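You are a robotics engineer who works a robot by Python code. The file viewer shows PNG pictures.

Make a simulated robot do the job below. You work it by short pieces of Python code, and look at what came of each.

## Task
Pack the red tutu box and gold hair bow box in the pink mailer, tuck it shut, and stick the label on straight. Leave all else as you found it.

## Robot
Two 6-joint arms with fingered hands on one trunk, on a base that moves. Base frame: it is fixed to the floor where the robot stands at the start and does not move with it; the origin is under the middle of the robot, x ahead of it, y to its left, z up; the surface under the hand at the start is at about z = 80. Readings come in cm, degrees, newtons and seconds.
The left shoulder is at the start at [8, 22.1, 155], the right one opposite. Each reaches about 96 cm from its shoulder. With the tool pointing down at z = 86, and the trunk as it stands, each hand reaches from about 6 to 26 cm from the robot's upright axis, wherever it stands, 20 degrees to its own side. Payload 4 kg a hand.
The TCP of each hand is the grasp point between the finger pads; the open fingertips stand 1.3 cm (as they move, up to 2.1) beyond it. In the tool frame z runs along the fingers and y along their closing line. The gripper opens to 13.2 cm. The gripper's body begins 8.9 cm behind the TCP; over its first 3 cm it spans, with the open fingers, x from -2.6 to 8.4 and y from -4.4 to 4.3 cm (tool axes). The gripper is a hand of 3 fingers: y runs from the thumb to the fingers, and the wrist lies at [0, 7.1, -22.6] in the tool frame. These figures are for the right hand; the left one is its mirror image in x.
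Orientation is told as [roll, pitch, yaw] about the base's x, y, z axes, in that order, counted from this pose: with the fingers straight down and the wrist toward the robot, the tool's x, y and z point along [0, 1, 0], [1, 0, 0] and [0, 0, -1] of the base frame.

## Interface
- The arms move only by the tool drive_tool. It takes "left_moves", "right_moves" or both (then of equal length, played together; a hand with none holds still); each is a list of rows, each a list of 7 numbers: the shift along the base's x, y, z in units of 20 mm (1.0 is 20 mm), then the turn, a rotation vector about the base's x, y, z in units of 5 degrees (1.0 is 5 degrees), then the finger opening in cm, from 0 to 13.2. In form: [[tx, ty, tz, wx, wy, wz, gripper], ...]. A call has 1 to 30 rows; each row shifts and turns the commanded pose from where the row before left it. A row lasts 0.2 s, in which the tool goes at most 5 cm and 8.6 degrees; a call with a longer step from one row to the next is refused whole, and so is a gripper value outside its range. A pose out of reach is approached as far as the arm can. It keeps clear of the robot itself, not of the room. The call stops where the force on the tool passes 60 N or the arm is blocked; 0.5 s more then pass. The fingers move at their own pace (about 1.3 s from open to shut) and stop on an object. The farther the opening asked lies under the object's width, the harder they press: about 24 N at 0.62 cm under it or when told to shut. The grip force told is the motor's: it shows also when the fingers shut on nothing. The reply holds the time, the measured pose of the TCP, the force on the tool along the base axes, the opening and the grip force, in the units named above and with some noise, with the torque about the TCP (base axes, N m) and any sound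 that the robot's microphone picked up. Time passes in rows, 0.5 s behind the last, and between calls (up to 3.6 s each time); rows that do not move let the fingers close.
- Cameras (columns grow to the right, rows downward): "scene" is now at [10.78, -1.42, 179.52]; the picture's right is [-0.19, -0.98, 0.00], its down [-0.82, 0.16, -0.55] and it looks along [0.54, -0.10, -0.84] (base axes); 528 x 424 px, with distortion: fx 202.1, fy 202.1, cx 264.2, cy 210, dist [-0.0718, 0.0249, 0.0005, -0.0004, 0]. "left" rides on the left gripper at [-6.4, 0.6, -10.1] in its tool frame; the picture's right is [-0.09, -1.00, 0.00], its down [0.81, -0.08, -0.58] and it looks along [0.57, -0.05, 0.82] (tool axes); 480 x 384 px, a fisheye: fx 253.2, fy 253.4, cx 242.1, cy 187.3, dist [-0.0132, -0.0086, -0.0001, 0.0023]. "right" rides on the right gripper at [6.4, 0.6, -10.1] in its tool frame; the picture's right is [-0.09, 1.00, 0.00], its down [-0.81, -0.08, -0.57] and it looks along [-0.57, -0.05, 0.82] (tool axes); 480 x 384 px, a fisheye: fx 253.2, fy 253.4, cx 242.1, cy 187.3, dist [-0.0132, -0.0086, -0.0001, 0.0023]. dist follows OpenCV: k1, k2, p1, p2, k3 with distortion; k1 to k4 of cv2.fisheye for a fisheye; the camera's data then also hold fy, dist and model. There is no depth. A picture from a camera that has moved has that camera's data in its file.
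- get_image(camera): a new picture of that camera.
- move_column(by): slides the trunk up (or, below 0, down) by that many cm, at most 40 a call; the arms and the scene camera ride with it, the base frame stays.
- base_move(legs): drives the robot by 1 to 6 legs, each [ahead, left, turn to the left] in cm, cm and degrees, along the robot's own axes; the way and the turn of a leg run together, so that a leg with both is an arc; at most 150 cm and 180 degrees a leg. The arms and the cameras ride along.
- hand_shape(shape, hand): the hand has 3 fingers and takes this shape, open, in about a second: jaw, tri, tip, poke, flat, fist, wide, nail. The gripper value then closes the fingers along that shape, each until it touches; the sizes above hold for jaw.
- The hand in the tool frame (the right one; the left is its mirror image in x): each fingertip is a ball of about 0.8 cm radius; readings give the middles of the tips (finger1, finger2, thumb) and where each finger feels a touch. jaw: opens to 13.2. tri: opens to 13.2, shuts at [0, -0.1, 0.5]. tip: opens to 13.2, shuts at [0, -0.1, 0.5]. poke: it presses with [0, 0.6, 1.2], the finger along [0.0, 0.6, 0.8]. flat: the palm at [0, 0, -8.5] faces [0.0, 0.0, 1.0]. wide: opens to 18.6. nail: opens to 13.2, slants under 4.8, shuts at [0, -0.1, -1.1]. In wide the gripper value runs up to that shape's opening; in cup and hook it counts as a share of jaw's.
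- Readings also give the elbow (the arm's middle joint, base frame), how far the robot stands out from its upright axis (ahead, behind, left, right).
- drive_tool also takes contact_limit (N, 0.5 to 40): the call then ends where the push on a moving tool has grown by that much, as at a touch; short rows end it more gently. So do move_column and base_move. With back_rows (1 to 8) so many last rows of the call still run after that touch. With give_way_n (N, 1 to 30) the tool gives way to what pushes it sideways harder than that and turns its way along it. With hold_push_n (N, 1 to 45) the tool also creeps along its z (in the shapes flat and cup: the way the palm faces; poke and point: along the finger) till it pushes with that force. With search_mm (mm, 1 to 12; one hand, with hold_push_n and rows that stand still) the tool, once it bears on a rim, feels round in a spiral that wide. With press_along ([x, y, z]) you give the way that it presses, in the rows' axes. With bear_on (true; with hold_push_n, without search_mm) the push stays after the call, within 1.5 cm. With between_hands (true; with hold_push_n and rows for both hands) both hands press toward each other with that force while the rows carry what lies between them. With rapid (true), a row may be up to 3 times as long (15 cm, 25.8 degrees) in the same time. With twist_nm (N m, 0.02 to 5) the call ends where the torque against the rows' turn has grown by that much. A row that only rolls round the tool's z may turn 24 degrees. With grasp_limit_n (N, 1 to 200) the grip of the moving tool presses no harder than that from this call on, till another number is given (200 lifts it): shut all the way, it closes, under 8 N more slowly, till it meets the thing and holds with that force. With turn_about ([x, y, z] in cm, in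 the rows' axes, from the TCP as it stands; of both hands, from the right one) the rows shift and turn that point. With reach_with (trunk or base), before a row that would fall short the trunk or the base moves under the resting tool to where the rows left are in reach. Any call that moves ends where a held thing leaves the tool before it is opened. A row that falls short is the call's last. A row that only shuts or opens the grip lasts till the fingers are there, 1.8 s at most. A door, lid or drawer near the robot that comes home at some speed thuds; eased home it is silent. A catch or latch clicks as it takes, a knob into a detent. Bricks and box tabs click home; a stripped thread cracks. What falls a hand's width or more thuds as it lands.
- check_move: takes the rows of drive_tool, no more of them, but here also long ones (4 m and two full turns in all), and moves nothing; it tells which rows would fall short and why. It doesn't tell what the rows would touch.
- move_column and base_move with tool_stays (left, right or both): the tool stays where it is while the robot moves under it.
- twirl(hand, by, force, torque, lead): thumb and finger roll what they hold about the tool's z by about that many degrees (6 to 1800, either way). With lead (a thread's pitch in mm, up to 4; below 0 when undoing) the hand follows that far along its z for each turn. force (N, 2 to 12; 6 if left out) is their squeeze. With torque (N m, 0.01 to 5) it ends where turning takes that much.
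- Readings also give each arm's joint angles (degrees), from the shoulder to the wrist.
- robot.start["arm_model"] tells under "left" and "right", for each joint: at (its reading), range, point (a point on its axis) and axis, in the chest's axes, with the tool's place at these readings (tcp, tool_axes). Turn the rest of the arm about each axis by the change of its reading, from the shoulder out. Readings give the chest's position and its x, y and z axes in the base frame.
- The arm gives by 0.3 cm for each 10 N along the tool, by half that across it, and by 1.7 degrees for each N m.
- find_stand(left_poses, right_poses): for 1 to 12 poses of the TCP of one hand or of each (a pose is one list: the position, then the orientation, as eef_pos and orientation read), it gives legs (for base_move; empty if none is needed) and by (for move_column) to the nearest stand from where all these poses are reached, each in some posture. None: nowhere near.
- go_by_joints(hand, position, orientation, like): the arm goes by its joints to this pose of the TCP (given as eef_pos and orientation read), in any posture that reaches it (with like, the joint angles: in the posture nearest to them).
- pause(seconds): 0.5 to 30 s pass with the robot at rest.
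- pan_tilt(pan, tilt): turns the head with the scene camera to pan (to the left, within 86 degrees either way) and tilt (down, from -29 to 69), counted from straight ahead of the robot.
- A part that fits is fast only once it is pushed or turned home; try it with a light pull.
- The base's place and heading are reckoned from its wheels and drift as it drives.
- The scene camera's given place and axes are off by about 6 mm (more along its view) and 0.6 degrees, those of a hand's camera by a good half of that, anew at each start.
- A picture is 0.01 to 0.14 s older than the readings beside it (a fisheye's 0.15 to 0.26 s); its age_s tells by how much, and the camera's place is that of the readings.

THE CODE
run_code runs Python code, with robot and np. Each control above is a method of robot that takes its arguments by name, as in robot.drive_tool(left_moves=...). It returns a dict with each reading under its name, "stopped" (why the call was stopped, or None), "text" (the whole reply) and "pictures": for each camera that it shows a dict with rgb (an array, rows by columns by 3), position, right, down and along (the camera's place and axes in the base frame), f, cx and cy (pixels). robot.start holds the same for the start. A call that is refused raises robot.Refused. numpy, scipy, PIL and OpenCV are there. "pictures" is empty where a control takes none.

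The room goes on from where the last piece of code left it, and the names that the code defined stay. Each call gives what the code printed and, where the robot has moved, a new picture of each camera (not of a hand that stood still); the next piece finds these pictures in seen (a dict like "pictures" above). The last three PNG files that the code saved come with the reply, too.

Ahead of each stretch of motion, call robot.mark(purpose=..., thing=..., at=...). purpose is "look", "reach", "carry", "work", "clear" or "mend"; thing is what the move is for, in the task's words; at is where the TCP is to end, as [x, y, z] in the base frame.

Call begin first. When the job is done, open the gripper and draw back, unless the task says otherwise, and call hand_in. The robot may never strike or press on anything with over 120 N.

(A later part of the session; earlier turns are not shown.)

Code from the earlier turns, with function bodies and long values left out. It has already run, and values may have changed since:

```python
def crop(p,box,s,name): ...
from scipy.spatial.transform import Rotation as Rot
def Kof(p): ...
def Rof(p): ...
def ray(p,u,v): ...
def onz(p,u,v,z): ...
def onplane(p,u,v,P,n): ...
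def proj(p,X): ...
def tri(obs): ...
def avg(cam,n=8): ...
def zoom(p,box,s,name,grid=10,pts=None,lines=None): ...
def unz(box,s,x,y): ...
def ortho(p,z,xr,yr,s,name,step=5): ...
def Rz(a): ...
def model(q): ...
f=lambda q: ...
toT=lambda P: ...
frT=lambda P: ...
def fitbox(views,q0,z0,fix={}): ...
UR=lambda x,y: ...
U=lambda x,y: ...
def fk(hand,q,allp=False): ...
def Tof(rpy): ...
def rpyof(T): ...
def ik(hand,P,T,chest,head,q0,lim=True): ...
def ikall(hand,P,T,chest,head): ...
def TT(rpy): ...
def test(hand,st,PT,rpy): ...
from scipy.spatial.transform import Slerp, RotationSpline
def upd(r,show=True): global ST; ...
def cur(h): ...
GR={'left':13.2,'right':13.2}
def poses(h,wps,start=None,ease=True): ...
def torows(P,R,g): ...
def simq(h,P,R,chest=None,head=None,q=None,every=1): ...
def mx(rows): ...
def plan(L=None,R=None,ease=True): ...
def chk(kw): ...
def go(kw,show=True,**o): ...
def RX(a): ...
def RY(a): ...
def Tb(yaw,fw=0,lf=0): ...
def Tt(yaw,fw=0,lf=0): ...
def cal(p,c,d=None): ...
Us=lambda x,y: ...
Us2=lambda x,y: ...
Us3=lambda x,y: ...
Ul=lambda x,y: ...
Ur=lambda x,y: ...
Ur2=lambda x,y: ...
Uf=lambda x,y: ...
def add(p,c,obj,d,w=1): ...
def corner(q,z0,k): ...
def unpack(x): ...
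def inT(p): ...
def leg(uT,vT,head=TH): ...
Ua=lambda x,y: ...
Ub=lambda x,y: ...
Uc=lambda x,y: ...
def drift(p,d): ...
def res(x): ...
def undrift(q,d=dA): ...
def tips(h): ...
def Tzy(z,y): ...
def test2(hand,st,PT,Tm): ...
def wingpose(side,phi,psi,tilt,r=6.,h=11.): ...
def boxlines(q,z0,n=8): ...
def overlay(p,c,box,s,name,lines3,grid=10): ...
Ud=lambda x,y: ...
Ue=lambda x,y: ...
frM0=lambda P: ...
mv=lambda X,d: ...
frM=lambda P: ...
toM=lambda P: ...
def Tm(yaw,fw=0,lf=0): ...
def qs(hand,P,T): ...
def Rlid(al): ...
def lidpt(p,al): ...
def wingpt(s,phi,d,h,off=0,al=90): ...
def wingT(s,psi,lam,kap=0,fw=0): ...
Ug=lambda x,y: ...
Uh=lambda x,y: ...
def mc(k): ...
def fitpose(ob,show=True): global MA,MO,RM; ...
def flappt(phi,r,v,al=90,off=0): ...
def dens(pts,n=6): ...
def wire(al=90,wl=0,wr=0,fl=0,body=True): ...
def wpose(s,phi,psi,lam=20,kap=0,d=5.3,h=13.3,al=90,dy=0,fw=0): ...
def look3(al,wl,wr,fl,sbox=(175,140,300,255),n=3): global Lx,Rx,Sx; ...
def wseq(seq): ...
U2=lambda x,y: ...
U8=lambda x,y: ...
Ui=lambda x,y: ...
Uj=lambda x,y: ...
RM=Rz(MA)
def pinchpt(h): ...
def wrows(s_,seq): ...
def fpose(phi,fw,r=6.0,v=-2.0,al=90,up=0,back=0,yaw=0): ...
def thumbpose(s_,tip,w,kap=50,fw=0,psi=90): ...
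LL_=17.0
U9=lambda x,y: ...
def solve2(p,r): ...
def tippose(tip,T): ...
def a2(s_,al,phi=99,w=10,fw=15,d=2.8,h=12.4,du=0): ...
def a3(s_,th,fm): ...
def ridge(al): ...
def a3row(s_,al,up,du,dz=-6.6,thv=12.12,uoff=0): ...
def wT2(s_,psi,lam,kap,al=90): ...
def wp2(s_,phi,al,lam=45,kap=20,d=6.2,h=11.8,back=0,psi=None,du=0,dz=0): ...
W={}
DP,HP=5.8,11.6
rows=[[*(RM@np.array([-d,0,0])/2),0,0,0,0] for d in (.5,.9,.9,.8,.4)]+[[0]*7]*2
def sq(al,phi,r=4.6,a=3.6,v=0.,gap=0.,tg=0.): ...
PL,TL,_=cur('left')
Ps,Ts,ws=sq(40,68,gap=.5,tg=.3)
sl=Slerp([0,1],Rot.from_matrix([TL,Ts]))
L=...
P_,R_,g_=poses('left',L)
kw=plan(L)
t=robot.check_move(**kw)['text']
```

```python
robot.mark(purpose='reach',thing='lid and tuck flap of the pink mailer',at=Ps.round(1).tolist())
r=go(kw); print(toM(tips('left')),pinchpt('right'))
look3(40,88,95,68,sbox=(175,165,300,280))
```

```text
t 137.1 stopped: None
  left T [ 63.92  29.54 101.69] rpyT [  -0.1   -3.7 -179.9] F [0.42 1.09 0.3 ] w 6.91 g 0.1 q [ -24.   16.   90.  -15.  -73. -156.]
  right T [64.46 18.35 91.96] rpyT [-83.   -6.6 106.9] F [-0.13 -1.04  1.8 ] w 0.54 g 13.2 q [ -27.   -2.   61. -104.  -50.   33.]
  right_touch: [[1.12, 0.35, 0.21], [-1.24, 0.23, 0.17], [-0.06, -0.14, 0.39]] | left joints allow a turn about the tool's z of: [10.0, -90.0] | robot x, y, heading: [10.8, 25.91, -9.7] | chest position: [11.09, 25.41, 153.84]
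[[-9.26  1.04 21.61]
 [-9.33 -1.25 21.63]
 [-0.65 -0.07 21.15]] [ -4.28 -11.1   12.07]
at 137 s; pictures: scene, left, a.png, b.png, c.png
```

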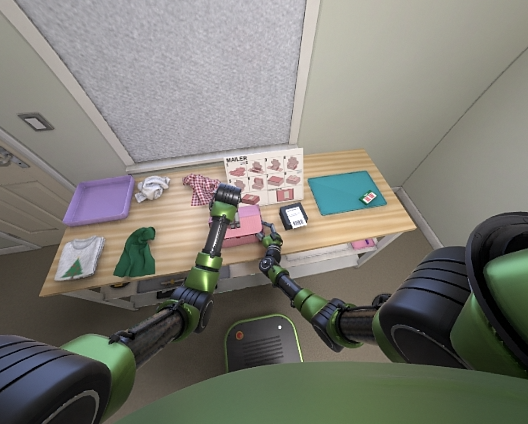

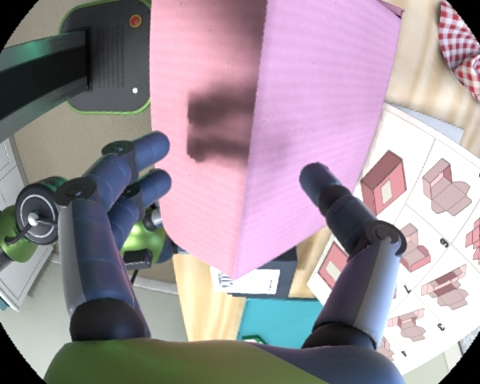

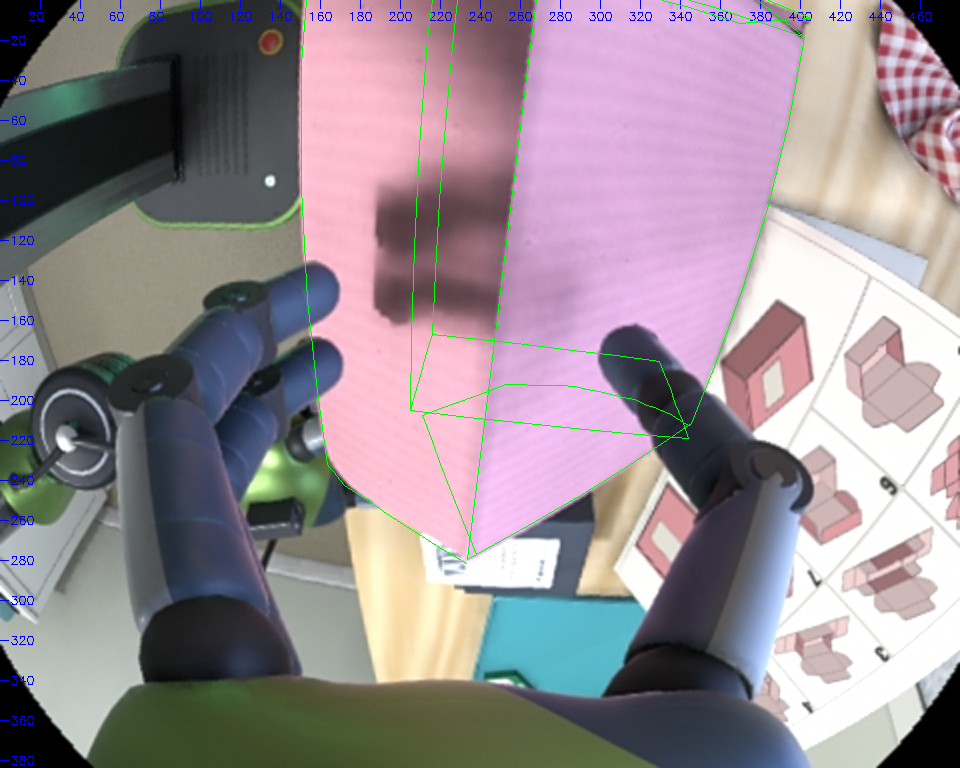

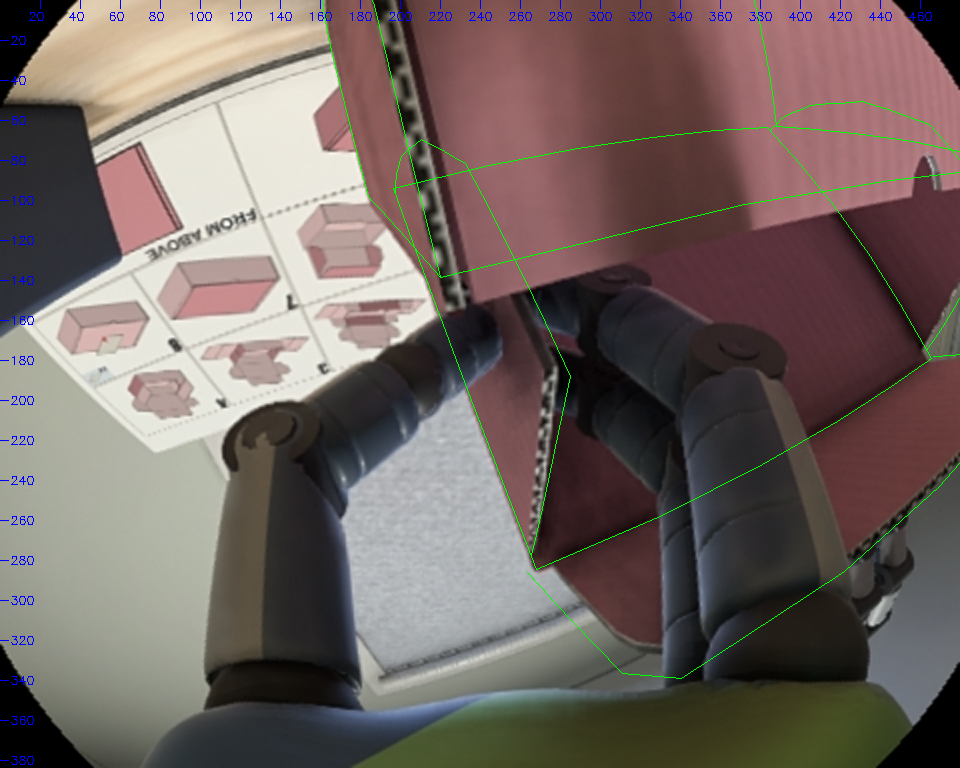

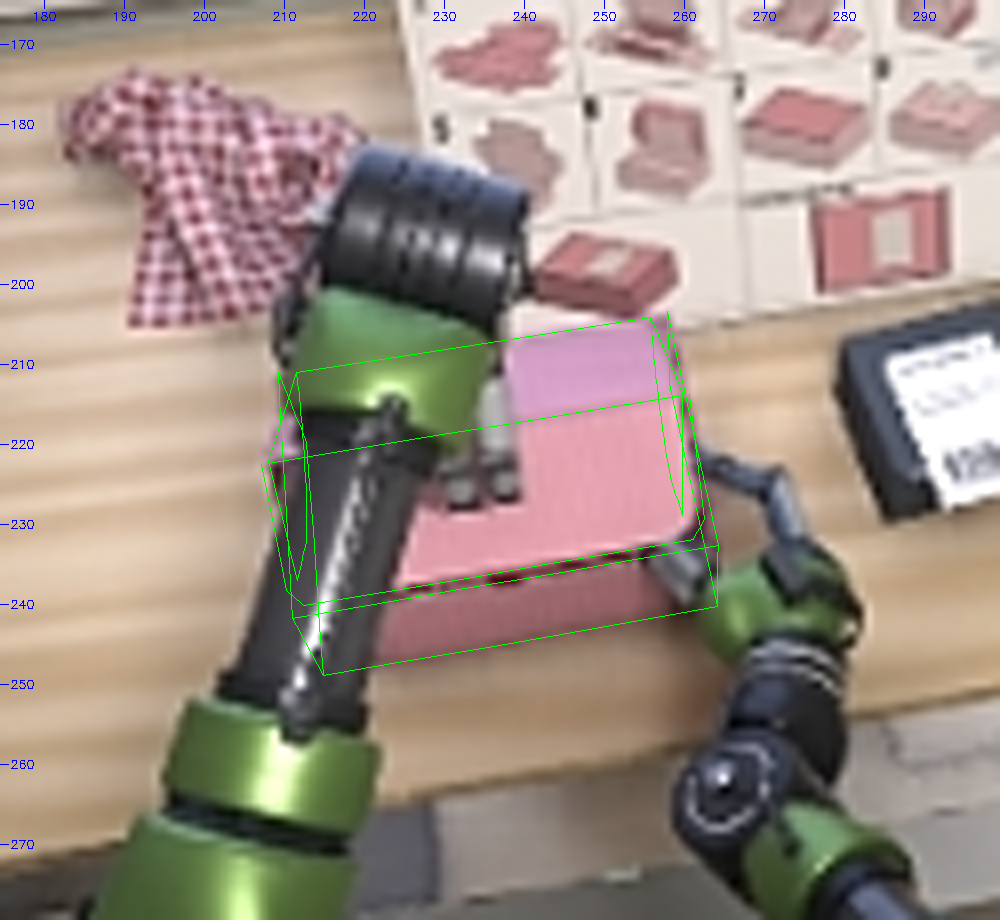

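```python
P,T,w=sq(40,73,tg=-.12)
GR['left']=6.9
r=go(plan([(2,P+[0,0,.9],T,w+.2),(3,P,T,w)],ease=False),contact_limit=3); print(toM(tips('left')))
r=robot.pause(seconds=.6); upd(r)
```

```text
t 139.1 stopped: None
  left T [63.69 29.69 98.76] rpyT [   0.2    0.3 -179.6] F [0.11 0.53 3.7 ] w 6.24 g 0.0 q [ -24.   13.   89.  -18.  -65. -153.]
  right T [64.45 18.35 91.91] rpyT [-82.7  -6.6 107. ] F [-0.13  0.18  0.  ] w 0.54 g 12.6 q [ -27.   -2.   61. -104.  -50.   33.]
  left_touch: [[-1.2, 3.49, 1.08], [1.1, 3.62, 1.2], [0.05, -3.49, 1.06]] | right_touch: [[1.1, 0.28, 0.21], [-1.24, 0.26, 0.27], [-0.04, -0.12, 0.4]] | left joints allow a turn about the tool's z of: [10.0, -100.0] | robot x, y, heading: [10.8, 25.91, -9.7] | chest position: [11.07, 25.4, 153.85]
[[-9.15  1.29 18.28]
 [-9.19 -1.1  18.31]
 [-1.29  0.1  18.51]]
t 139.7 stopped: None
  left T [63.7  29.68 98.75] rpyT [   0.2    0.5 -179.6] F [-0.97  0.95  2.6 ] w 6.27 g 0.1 q [ -24.   13.   89.  -18.  -65. -152.]
  right T [64.45 18.36 91.92] rpyT [-82.7  -6.6 107. ] F [-0.31 -1.17  0.4 ] w 0.54 g 13.8 q [ -27.   -2.   61. -104.  -50.   33.]
  left_mean force: [-0.15, 0.16, 2.42] | left_touch: [[-1.23, 3.45, 1.04], [1.02, 3.69, 1.24], [0.02, -3.53, 1.0]] | right_mean force: [-0.81, -0.74, 0.29] | right_touch: [[1.1, 0.33, 0.22], [-1.17, 0.25, 0.14], [0.0, -0.16, 0.44]] | robot x, y, heading: [10.8, 25.91, -9.7] | chest position: [11.07, 25.4, 153.84]
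at 140 s; pictures: scene, left
```

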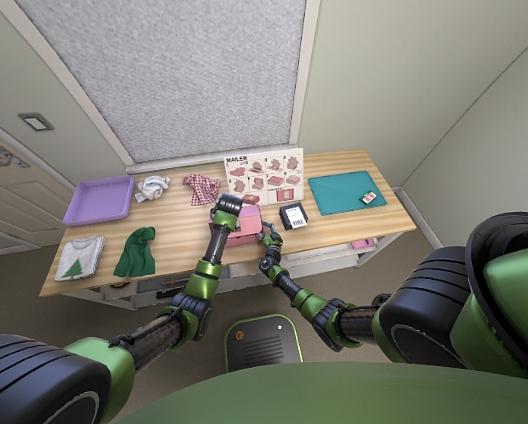

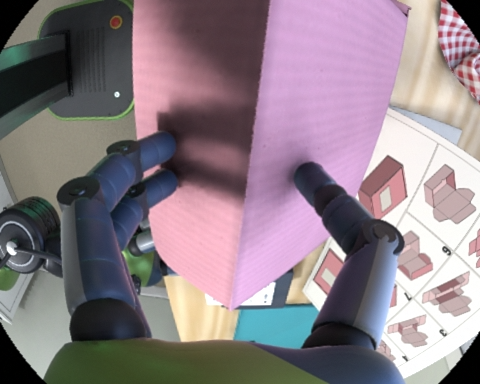

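```python
PR,TR,_=cur('right'); GR['right']=.6
Rr=[(2,PR+RM@[-.5,0,.1],TR,3.0),(4,frM([-11.5,-12.3,12.5]),TR,3.4),(4,frM([-15.5,-16,12.8]),RM@RX(18)@RM.T@TR,3.6)]
P_,R_,g_=poses('right',Rr); simq('right',P_,R_,every=5)
for i in range(0,len(P_),2): print(i,toM(P_[i]+R_[i]@[1.2,g_[i]/2+.8,.5]),toM(P_[i]+R_[i]@[-1.2,g_[i]/2+.8,.5]),toM(P_[i]+R_[i]@[0,-g_[i]/2-.8,.5]),toM(P_[i]+R_[i]@[8.4,.6,-10]))
print(np.degrees(Rot.from_matrix(TR@Tt(6,85).T).as_rotvec()))
```

```text
0 [ -27.   -2.   61. -104.  -50.   32.] 0.0
5 [ -30.  -10.   70. -101.  -53.   31.] 0.0
10 [ -25.  -20.   78. -101.  -42.   47.] 0.0
0 [-4.59 -9.97 10.91] [ -4.22 -10.15  13.28] [ -3.78 -12.15  11.84] [-15.49 -13.05   5.09]
2 [-5.16 -9.09 11.09] [-4.79 -9.26 13.45] [ -3.83 -12.99  11.81] [-15.81 -13.03   5.16]
4 [-7.89 -9.13 11.32] [-7.52 -9.31 13.68] [ -6.34 -13.77  11.95] [-18.43 -13.44   5.34]
6 [-12.14  -9.71  11.59] [-11.77  -9.92  13.95] [-10.53 -14.57  12.13] [-22.64 -14.05   5.55]
8 [-14.72 -11.35  12.28] [-14.35 -11.98  14.57] [-13.08 -16.33  11.9 ] [-25.21 -14.57   5.53]
10 [-15.95 -13.13  12.74] [-15.58 -14.03  14.93] [-14.29 -18.1   11.74] [-26.43 -15.56   5.64]
[-77.45   2.96  23.31]
at 140 s; pictures: none, as the robot has not moved
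```

```python
robot.mark(purpose='clear',thing='lid wing of the pink mailer',at=Rr[-1][1].round(1).tolist())
r=go(plan(None,Rr)); r=upd(robot.pause(seconds=.6)); print(toM(tips('left')))
look3(40,88,88,74,sbox=(175,165,300,280))
```

```text
t 142.9 stopped: None
  left T [63.69 29.68 98.71] rpyT [   0.2    0.5 -179.6] F [1.4  0.14 1.  ] w 6.15 g 0.1 q [ -24.   13.   89.  -18.  -65. -152.]
  right T [53.55 13.44 92.61] rpyT [-88.2 -23.8 108.4] F [ 0.57  0.2  -0.7 ] w 3.63 g 0.0 q [ -25.  -20.   79. -101.  -42.   47.]
  left_touch: [[-1.21, 3.48, 1.16], -, [-0.01, -3.5, 0.98]] | right joints allow a turn about the tool's z of: [40.0, -80.0] | robot x, y, heading: [10.8, 25.91, -9.7] | chest position: [10.87, 25.33, 153.98]
t 143.5 stopped: None
  left T [63.81 29.65 98.68] rpyT [   0.1    0.3 -179.5] F [-0.1  -0.02  1.5 ] w 6.19 g 0.1 q [ -24.   13.   89.  -18.  -65. -152.]
  right T [53.53 13.43 92.59] rpyT [-88.2 -23.8 108.4] F [ 0.22 -0.67  0.6 ] w 3.63 g 0.1 q [ -25.  -20.   79. -101.  -42.   47.]
  left_mean force: [0.63, 0.04, 1.6] | left_touch: [[-1.19, 3.53, 1.13], -, [-0.02, -3.54, 1.01]] | right_mean force: [-0.23, 0.04, 0.14] | robot x, y, heading: [10.8, 25.91, -9.7] | chest position: [10.89, 25.33, 153.98]
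[[-9.03  1.25 18.2 ]
 [-9.07 -1.14 18.23]
 [-1.17  0.07 18.43]]
at 143 s; pictures: scene, right, a.png, b.png, c.png
```

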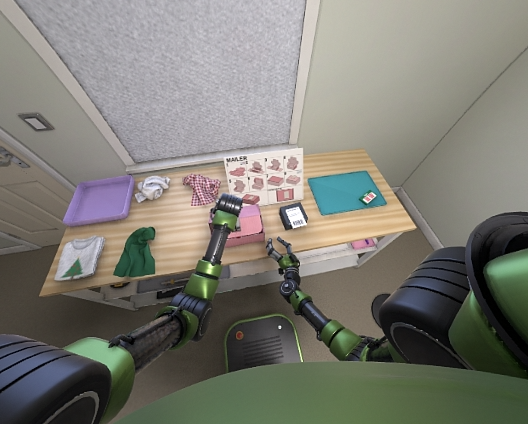

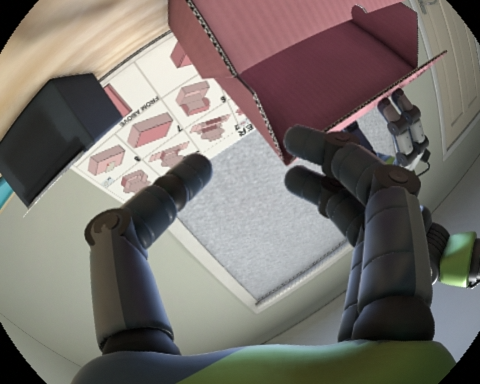

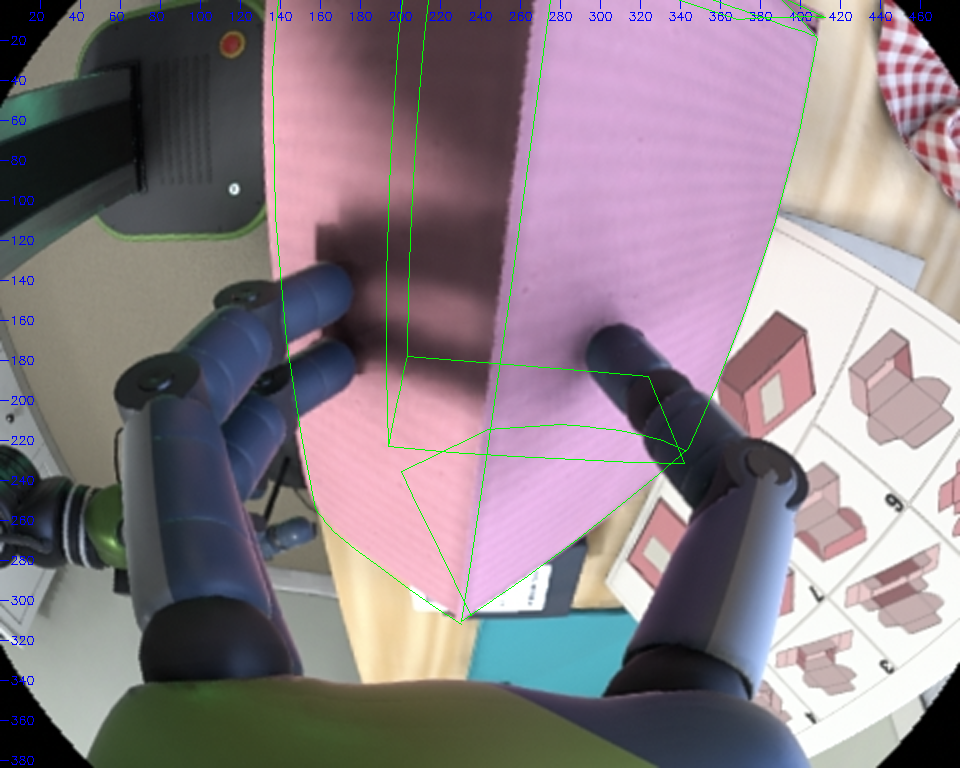

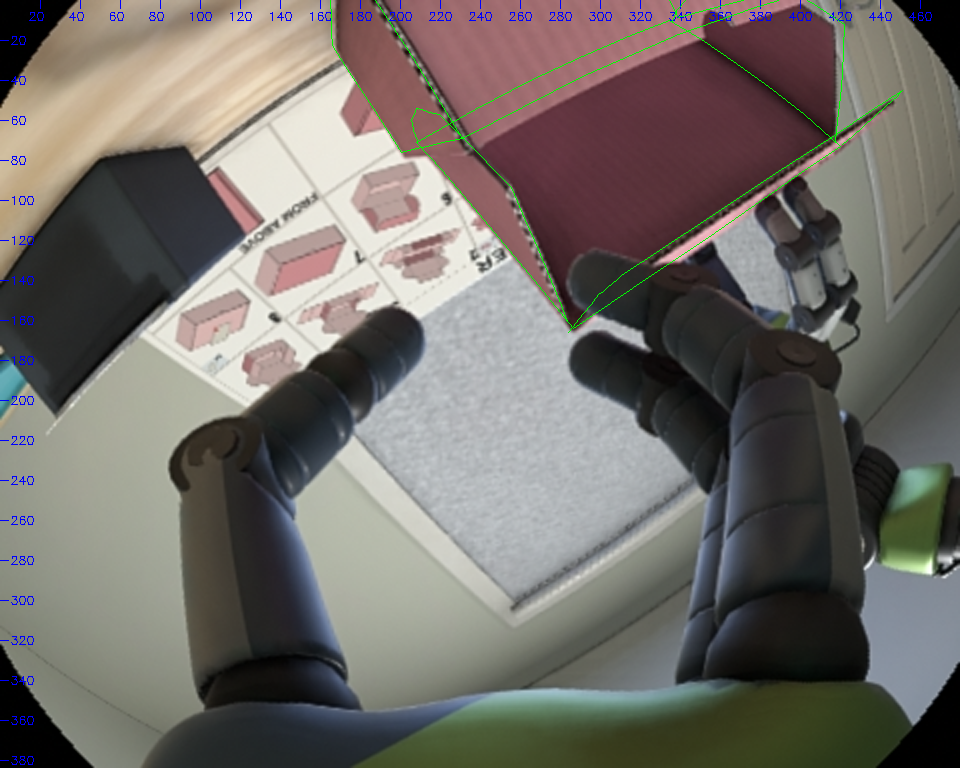

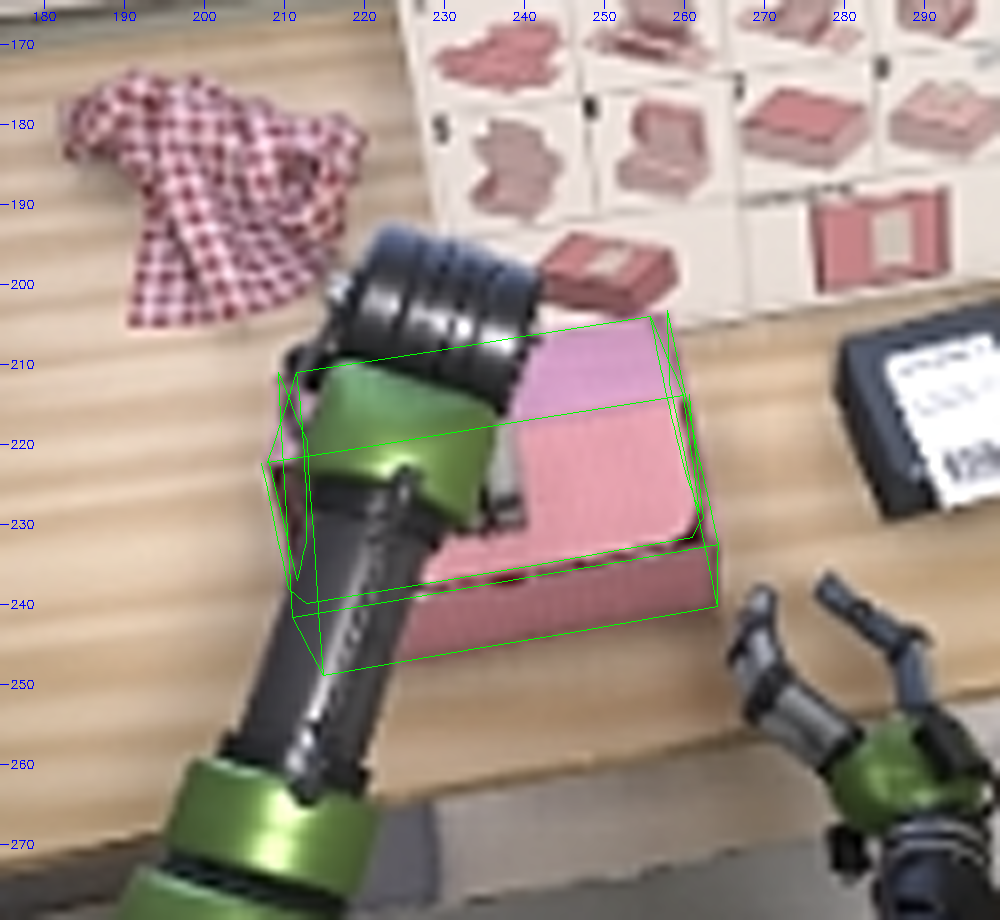

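```python
robot.mark(purpose='work',thing='tuck flap of the pink mailer',at=sq(20,112,tg=-.12)[0].round(1).tolist())
L=[(1,*sq(al,ph,tg=-.12,gap=-.1)) for al,ph in [(39.7,79),(39,86),(38.2,93),(37.2,99),(36.2,105),(35.2,110),(34.2,113)]]
GR['left']=6.2
kw=plan(L,ease=False); kw['left_moves']+=[[0]*6+[L[-1][3]]]*3
t=robot.check_move(**kw)['text']; print(t,mx(kw['left_moves']),[round(w[3],2) for w in L])
if 'fall short' not in t:
    r=go(kw,contact_limit=8,grasp_limit_n=12); print(toM(tips('left')),r['left_wrist_torque'])
    look3(34,88,88,111,sbox=(175,165,300,280))
```

```text
every row is in reach
left fingertips at the last pose, as now bent (base frame): [[65.1, 20.2, 93.5], [64.7, 17.8, 93.5], [71.6, 17.9, 97.6]] (np.float64(0.42), np.float64(4.87)) [np.float64(5.86), np.float64(5.62), np.float64(5.35), np.float64(5.1), np.float64(4.83), np.float64(4.6), np.float64(4.45)]
t 146.1 stopped: None
  left T [63.71 29.71 96.02] rpyT [   0.    30.1 -179.6] F [-2.19 -0.27  2.3 ] w 4.37 g 0.7 q [ -31.   -1.   90.  -56.  -36. -118.]
  right T [53.52 13.44 92.61] rpyT [-88.2 -23.8 108.4] F [ 0.26 -0.36  0.4 ] w 3.63 g 0.0 q [ -25.  -20.   79. -101.  -42.   47.]
  left_mean force: [-1.88, 0.87, 2.92] | left_touch: [[-1.23, 2.36, 0.94], [1.13, 2.4, 0.93], [0.03, -2.27, 0.79]] | right_mean force: [0.0, -0.06, 0.11] | left joints allow a turn about the tool's z of: [20.0, -320.0] | robot x, y, heading: [10.8, 25.91, -9.7] | chest position: [10.86, 25.33, 153.92]
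[[-7.43  1.28 14.27]
 [-7.52 -1.05 14.23]
 [-2.39  0.08 17.29]] [0.03, 0.02, -0.01]
at 146 s; pictures: scene, left, a.png, b.png, c.png
```

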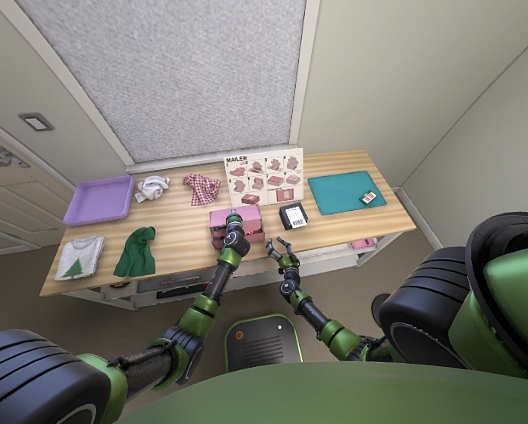

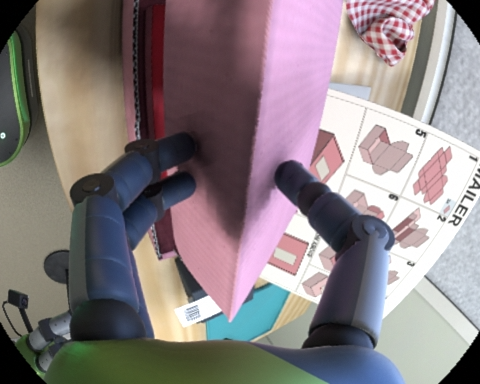

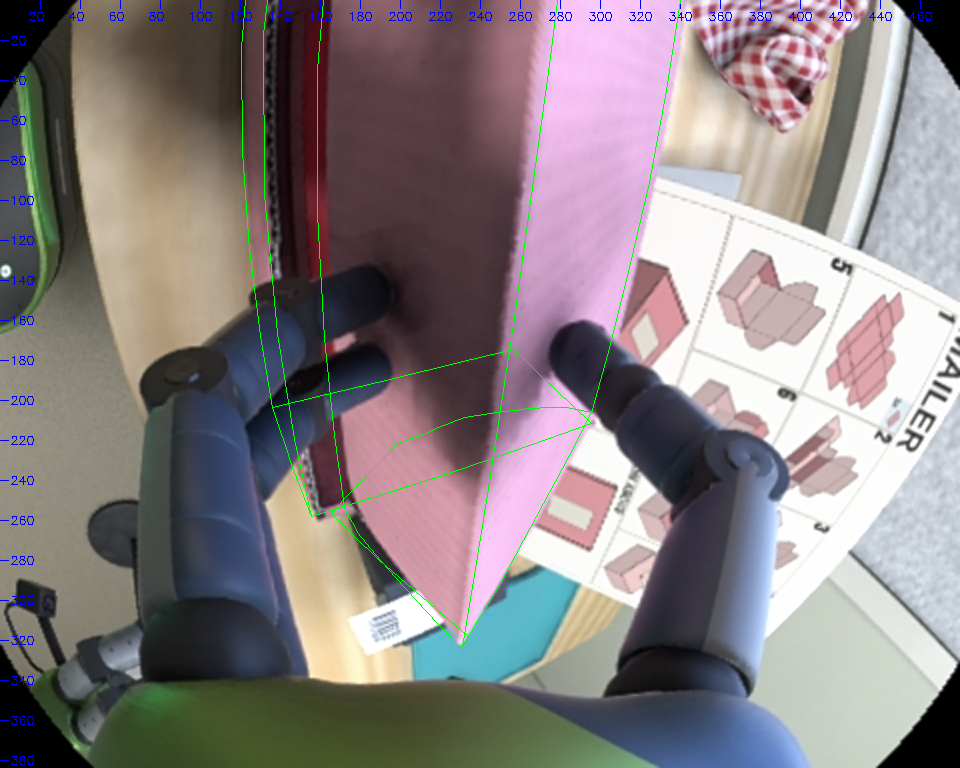

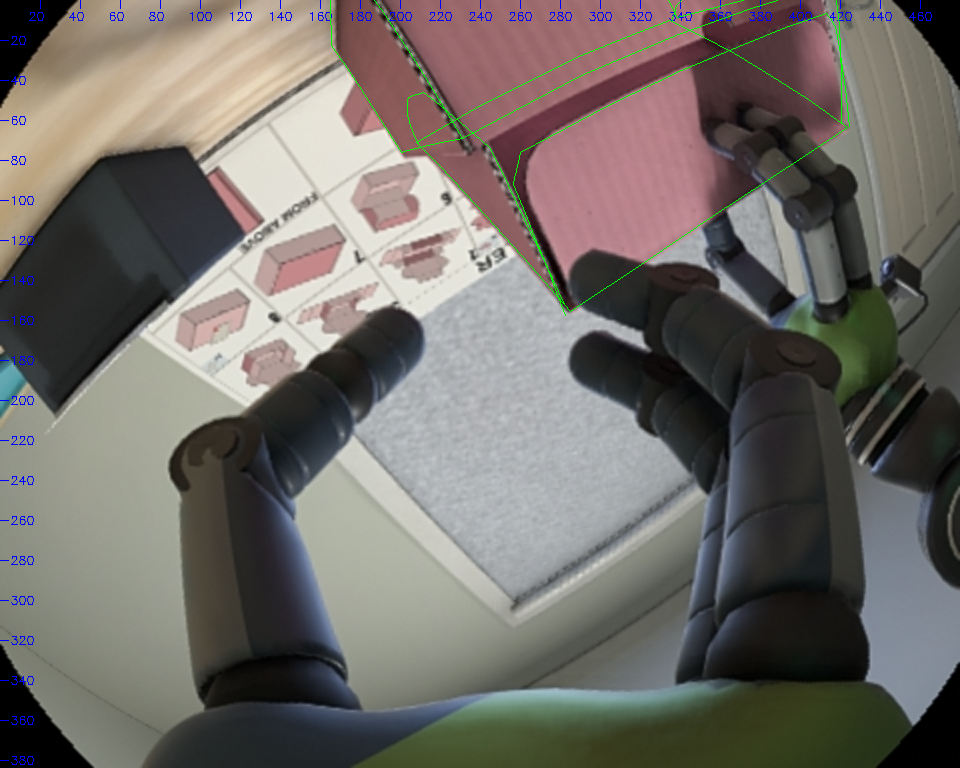

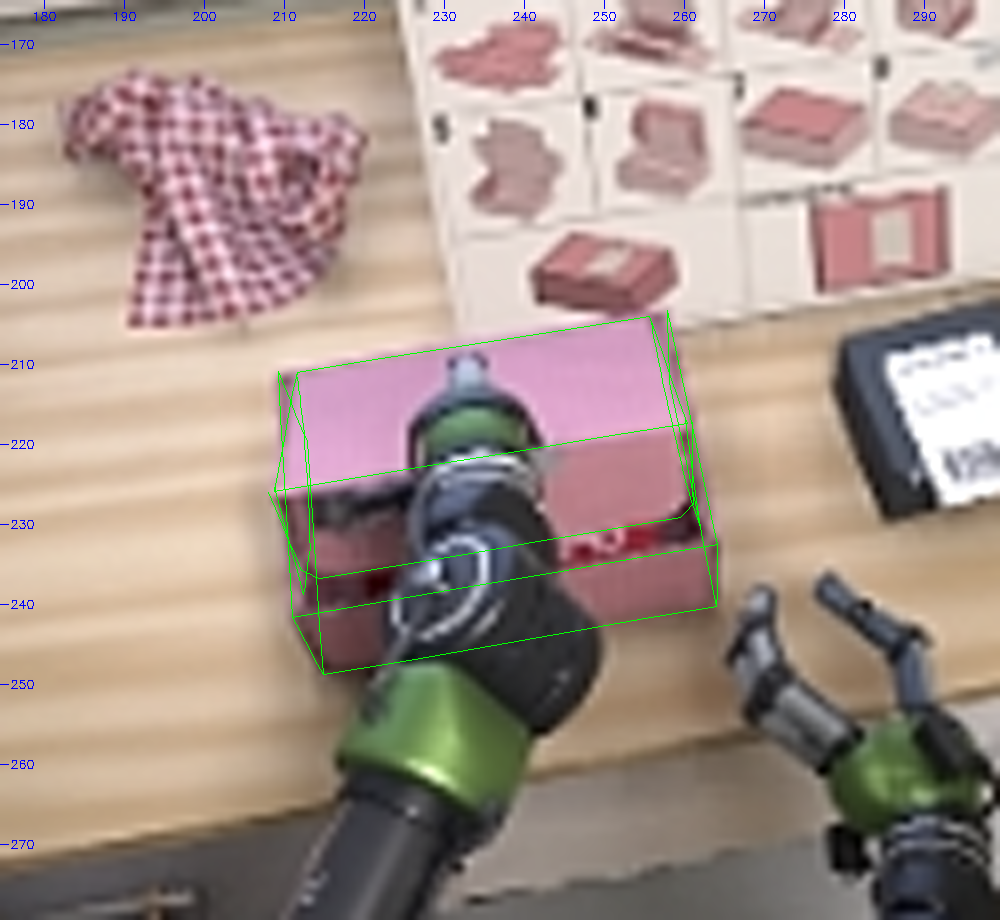

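```python
L=[(1,*sq(al,ph,tg=-.12,gap=-.1)) for al,ph in [(32,112.5),(29.5,112),(27,111),(24.5,110),(22.5,109),(21,108)]]
print([toM(w[1]+w[2]@[0,w[3]/2+.8,.5]) for w in L])
kw=plan(L,ease=False); kw['left_moves']+=[[0]*6+[L[-1][3]]]*3
t=robot.check_move(**kw)['text']; print(t,mx(kw['left_moves']),[round(w[3],2) for w in L])
if 'fall short' not in t:
    r=go(kw,contact_limit=6); print(toM(tips('left')),r['left_wrist_torque'])
    look3(21,88,88,107,sbox=(175,165,300,280))
```

```text
[array([-7.56,  0.  , 13.6 ]), array([-7.79, -0.  , 12.91]), array([-8.02, -0.  , 12.22]), array([-8.23,  0.  , 11.52]), array([-8.38, -0.  , 10.95]), array([-8.51, -0.  , 10.53])]
every row is in reach
left fingertips at the last pose, as now bent (base frame): [[65.1, 20.1, 90.5], [64.6, 17.7, 90.5], [69.3, 18.2, 94.4]] (np.float64(0.67), np.float64(2.2)) [np.float64(4.47), np.float64(4.5), np.float64(4.55), np.float64(4.6), np.float64(4.64), np.float64(4.69)]
t 148.4 stopped: None
  left T [62.62 29.51 92.91] rpyT [   0.2   40.2 -179.6] F [-2.17  0.85  1.9 ] w 4.75 g 0.0 q [-34.  -3.  81. -90. -34. -83.]
  right T [53.52 13.45 92.61] rpyT [-88.2 -23.8 108.4] F [-0.53  0.11 -0.4 ] w 3.63 g 0.1 q [ -25.  -20.   79. -101.  -42.   47.]
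  left_mean force: [-1.48, 1.03, 1.95] | left_touch: [[-1.14, 2.66, 1.05], [1.18, 2.54, 0.99], [-0.02, -2.49, 0.76]] | right_mean force: [-0.09, 0.03, -0.07] | left joints allow a turn about the tool's z of: [30.0, -310.0] | robot x, y, heading: [10.8, 25.91, -9.7] | chest position: [10.86, 25.35, 153.92]
[[-8.34  1.12 10.65]
 [-8.39 -1.3  10.62]
 [-3.59 -0.06 14.84]] [0.01, 0.05, 0.0]
at 148 s; pictures: scene, left, a.png, b.png, c.png
```

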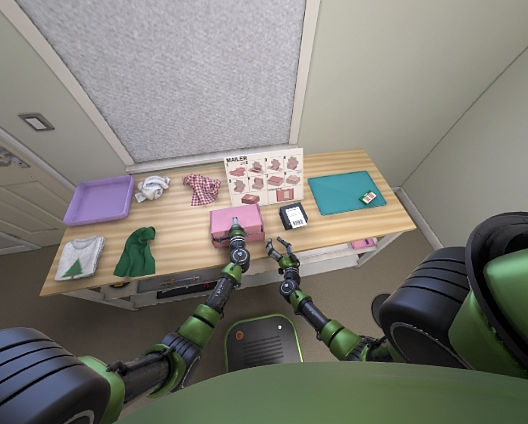

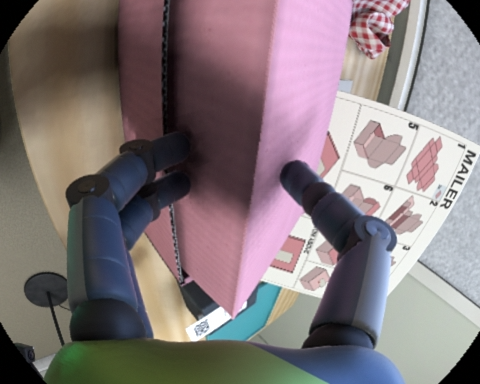

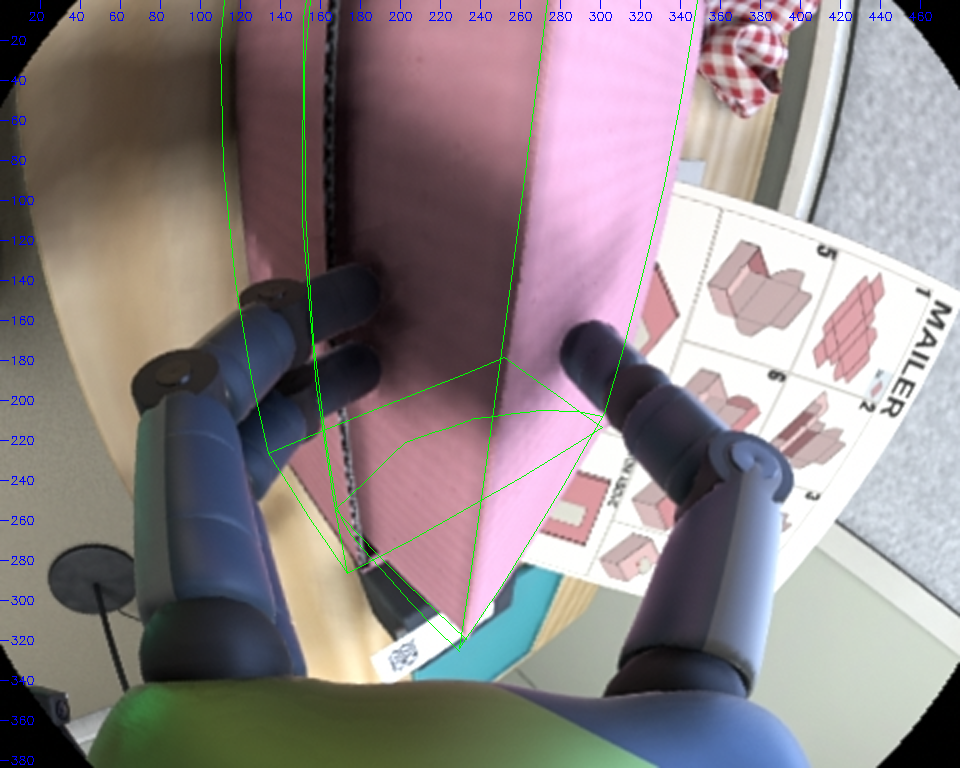

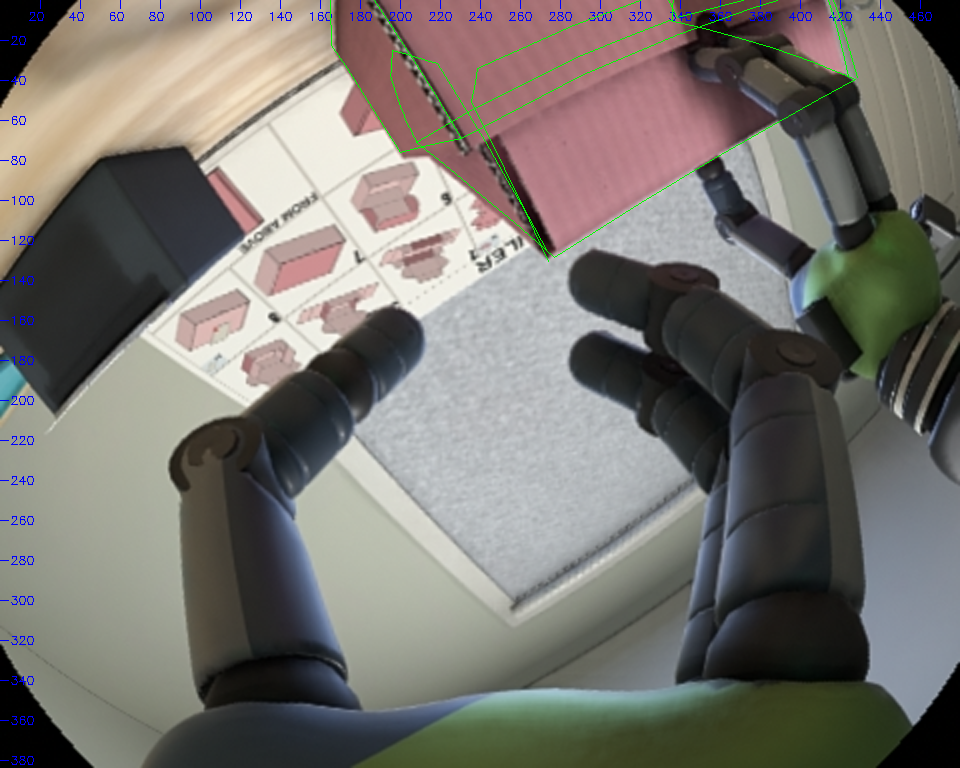

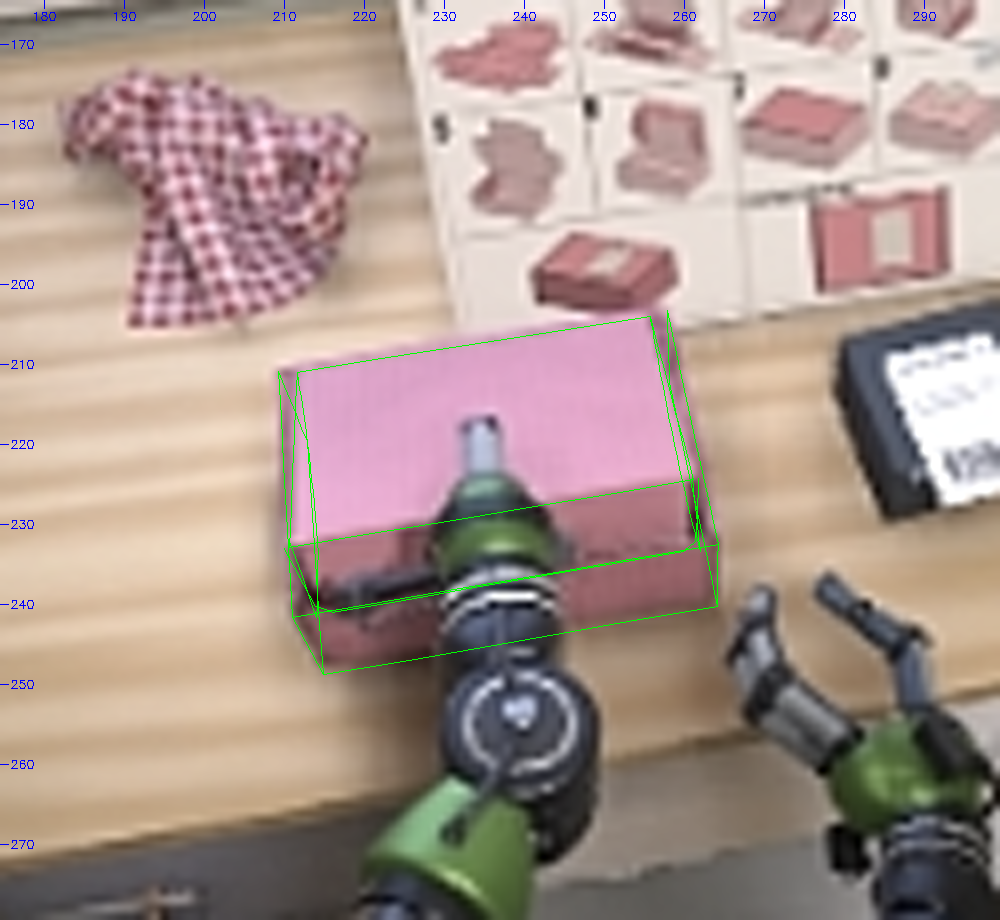

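```python
def thL(al,p,w,a=3.6,v=0.):
    th=lidpt([8.5+.22+.8-.12,v,9+LL_-a],al); T=Tb(180,p)
    return frM(th-T@np.array([0,-(w/2+.85),.45])),RM@T,w
L=[(1,*thL(*s)) for s in [(20.7,33,4.9),(19.5,25.5,5.1),(17,19,5.3),(13.5,14,5.4),(10,12,5.4),(6.5,11,5.4),(3.5,11,5.4),(1,11,5.4),(-1,11,5.4),(-2.5,11,5.4)]]
print([toM(w[1]+w[2]@[0,w[3]/2+.8,.5]) for w in L])
kw=plan(L,ease=False); kw['left_moves']+=[[0]*6+[5.4]]*3
t=robot.check_move(**kw)['text']; print(t,mx(kw['left_moves']))
if 'fall short' not in t:
    robot.mark(purpose='work',thing='lid of the pink mailer',at=L[-1][1].round(1).tolist())
    r=go(kw,contact_limit=12); print(toM(tips('left')),r['left_wrist_torque'])
    look3(0,88,88,90,sbox=(175,165,300,280))
```

```text
[array([-9.18,  0.  , 10.97]), array([-9.9 ,  0.  , 11.37]), array([-10.61,   0.  ,  11.47]), array([-11.15,   0.  ,  11.25]), array([-11.43,   0.  ,  10.7 ]), array([-11.62,  -0.  ,  10.02]), array([-11.73,  -0.  ,   9.32]), array([-11.79,   0.  ,   8.74]), array([-11.82,  -0.  ,   8.27]), array([-11.84,  -0.  ,   7.92])]
every row is in reach
left fingertips at the last pose, as now bent (base frame): [[61.9, 20.7, 87.7], [61.5, 18.3, 87.7], [67.8, 18.5, 89.0]] (np.float64(0.76), np.float64(7.5))
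t 151.6 stopped: None
  left T [60.63 29.64 89.23] rpyT [  -0.4   11.5 -179.6] F [-1.39  0.98  8.8 ] w 5.22 g 0.1 q [ -29.    4.   81.  -35.  -43. -133.]
  right T [53.51 13.46 92.62] rpyT [-88.2 -23.8 108.4] F [ 0.2  -0.57  0.5 ] w 3.63 g 0.1 q [ -25.  -20.   78. -101.  -42.   47.]
  left_mean force: [-0.01, 1.24, 8.11] | left_touch: [-, -, [0.18, -3.65, 1.4]] | right_mean force: [-0.31, -0.37, -0.17] | left joints allow a turn about the tool's z of: [20.0, -330.0] | robot x, y, heading: [10.8, 25.92, -9.7] | chest position: [10.83, 25.35, 153.93]
[[-11.57   1.26   8.17]
 [-11.49  -1.18   8.12]
 [ -4.86   0.07   9.73]] [-0.06, -0.31, 0.08]
at 152 s; pictures: scene, left, a.png, b.png, c.png
```

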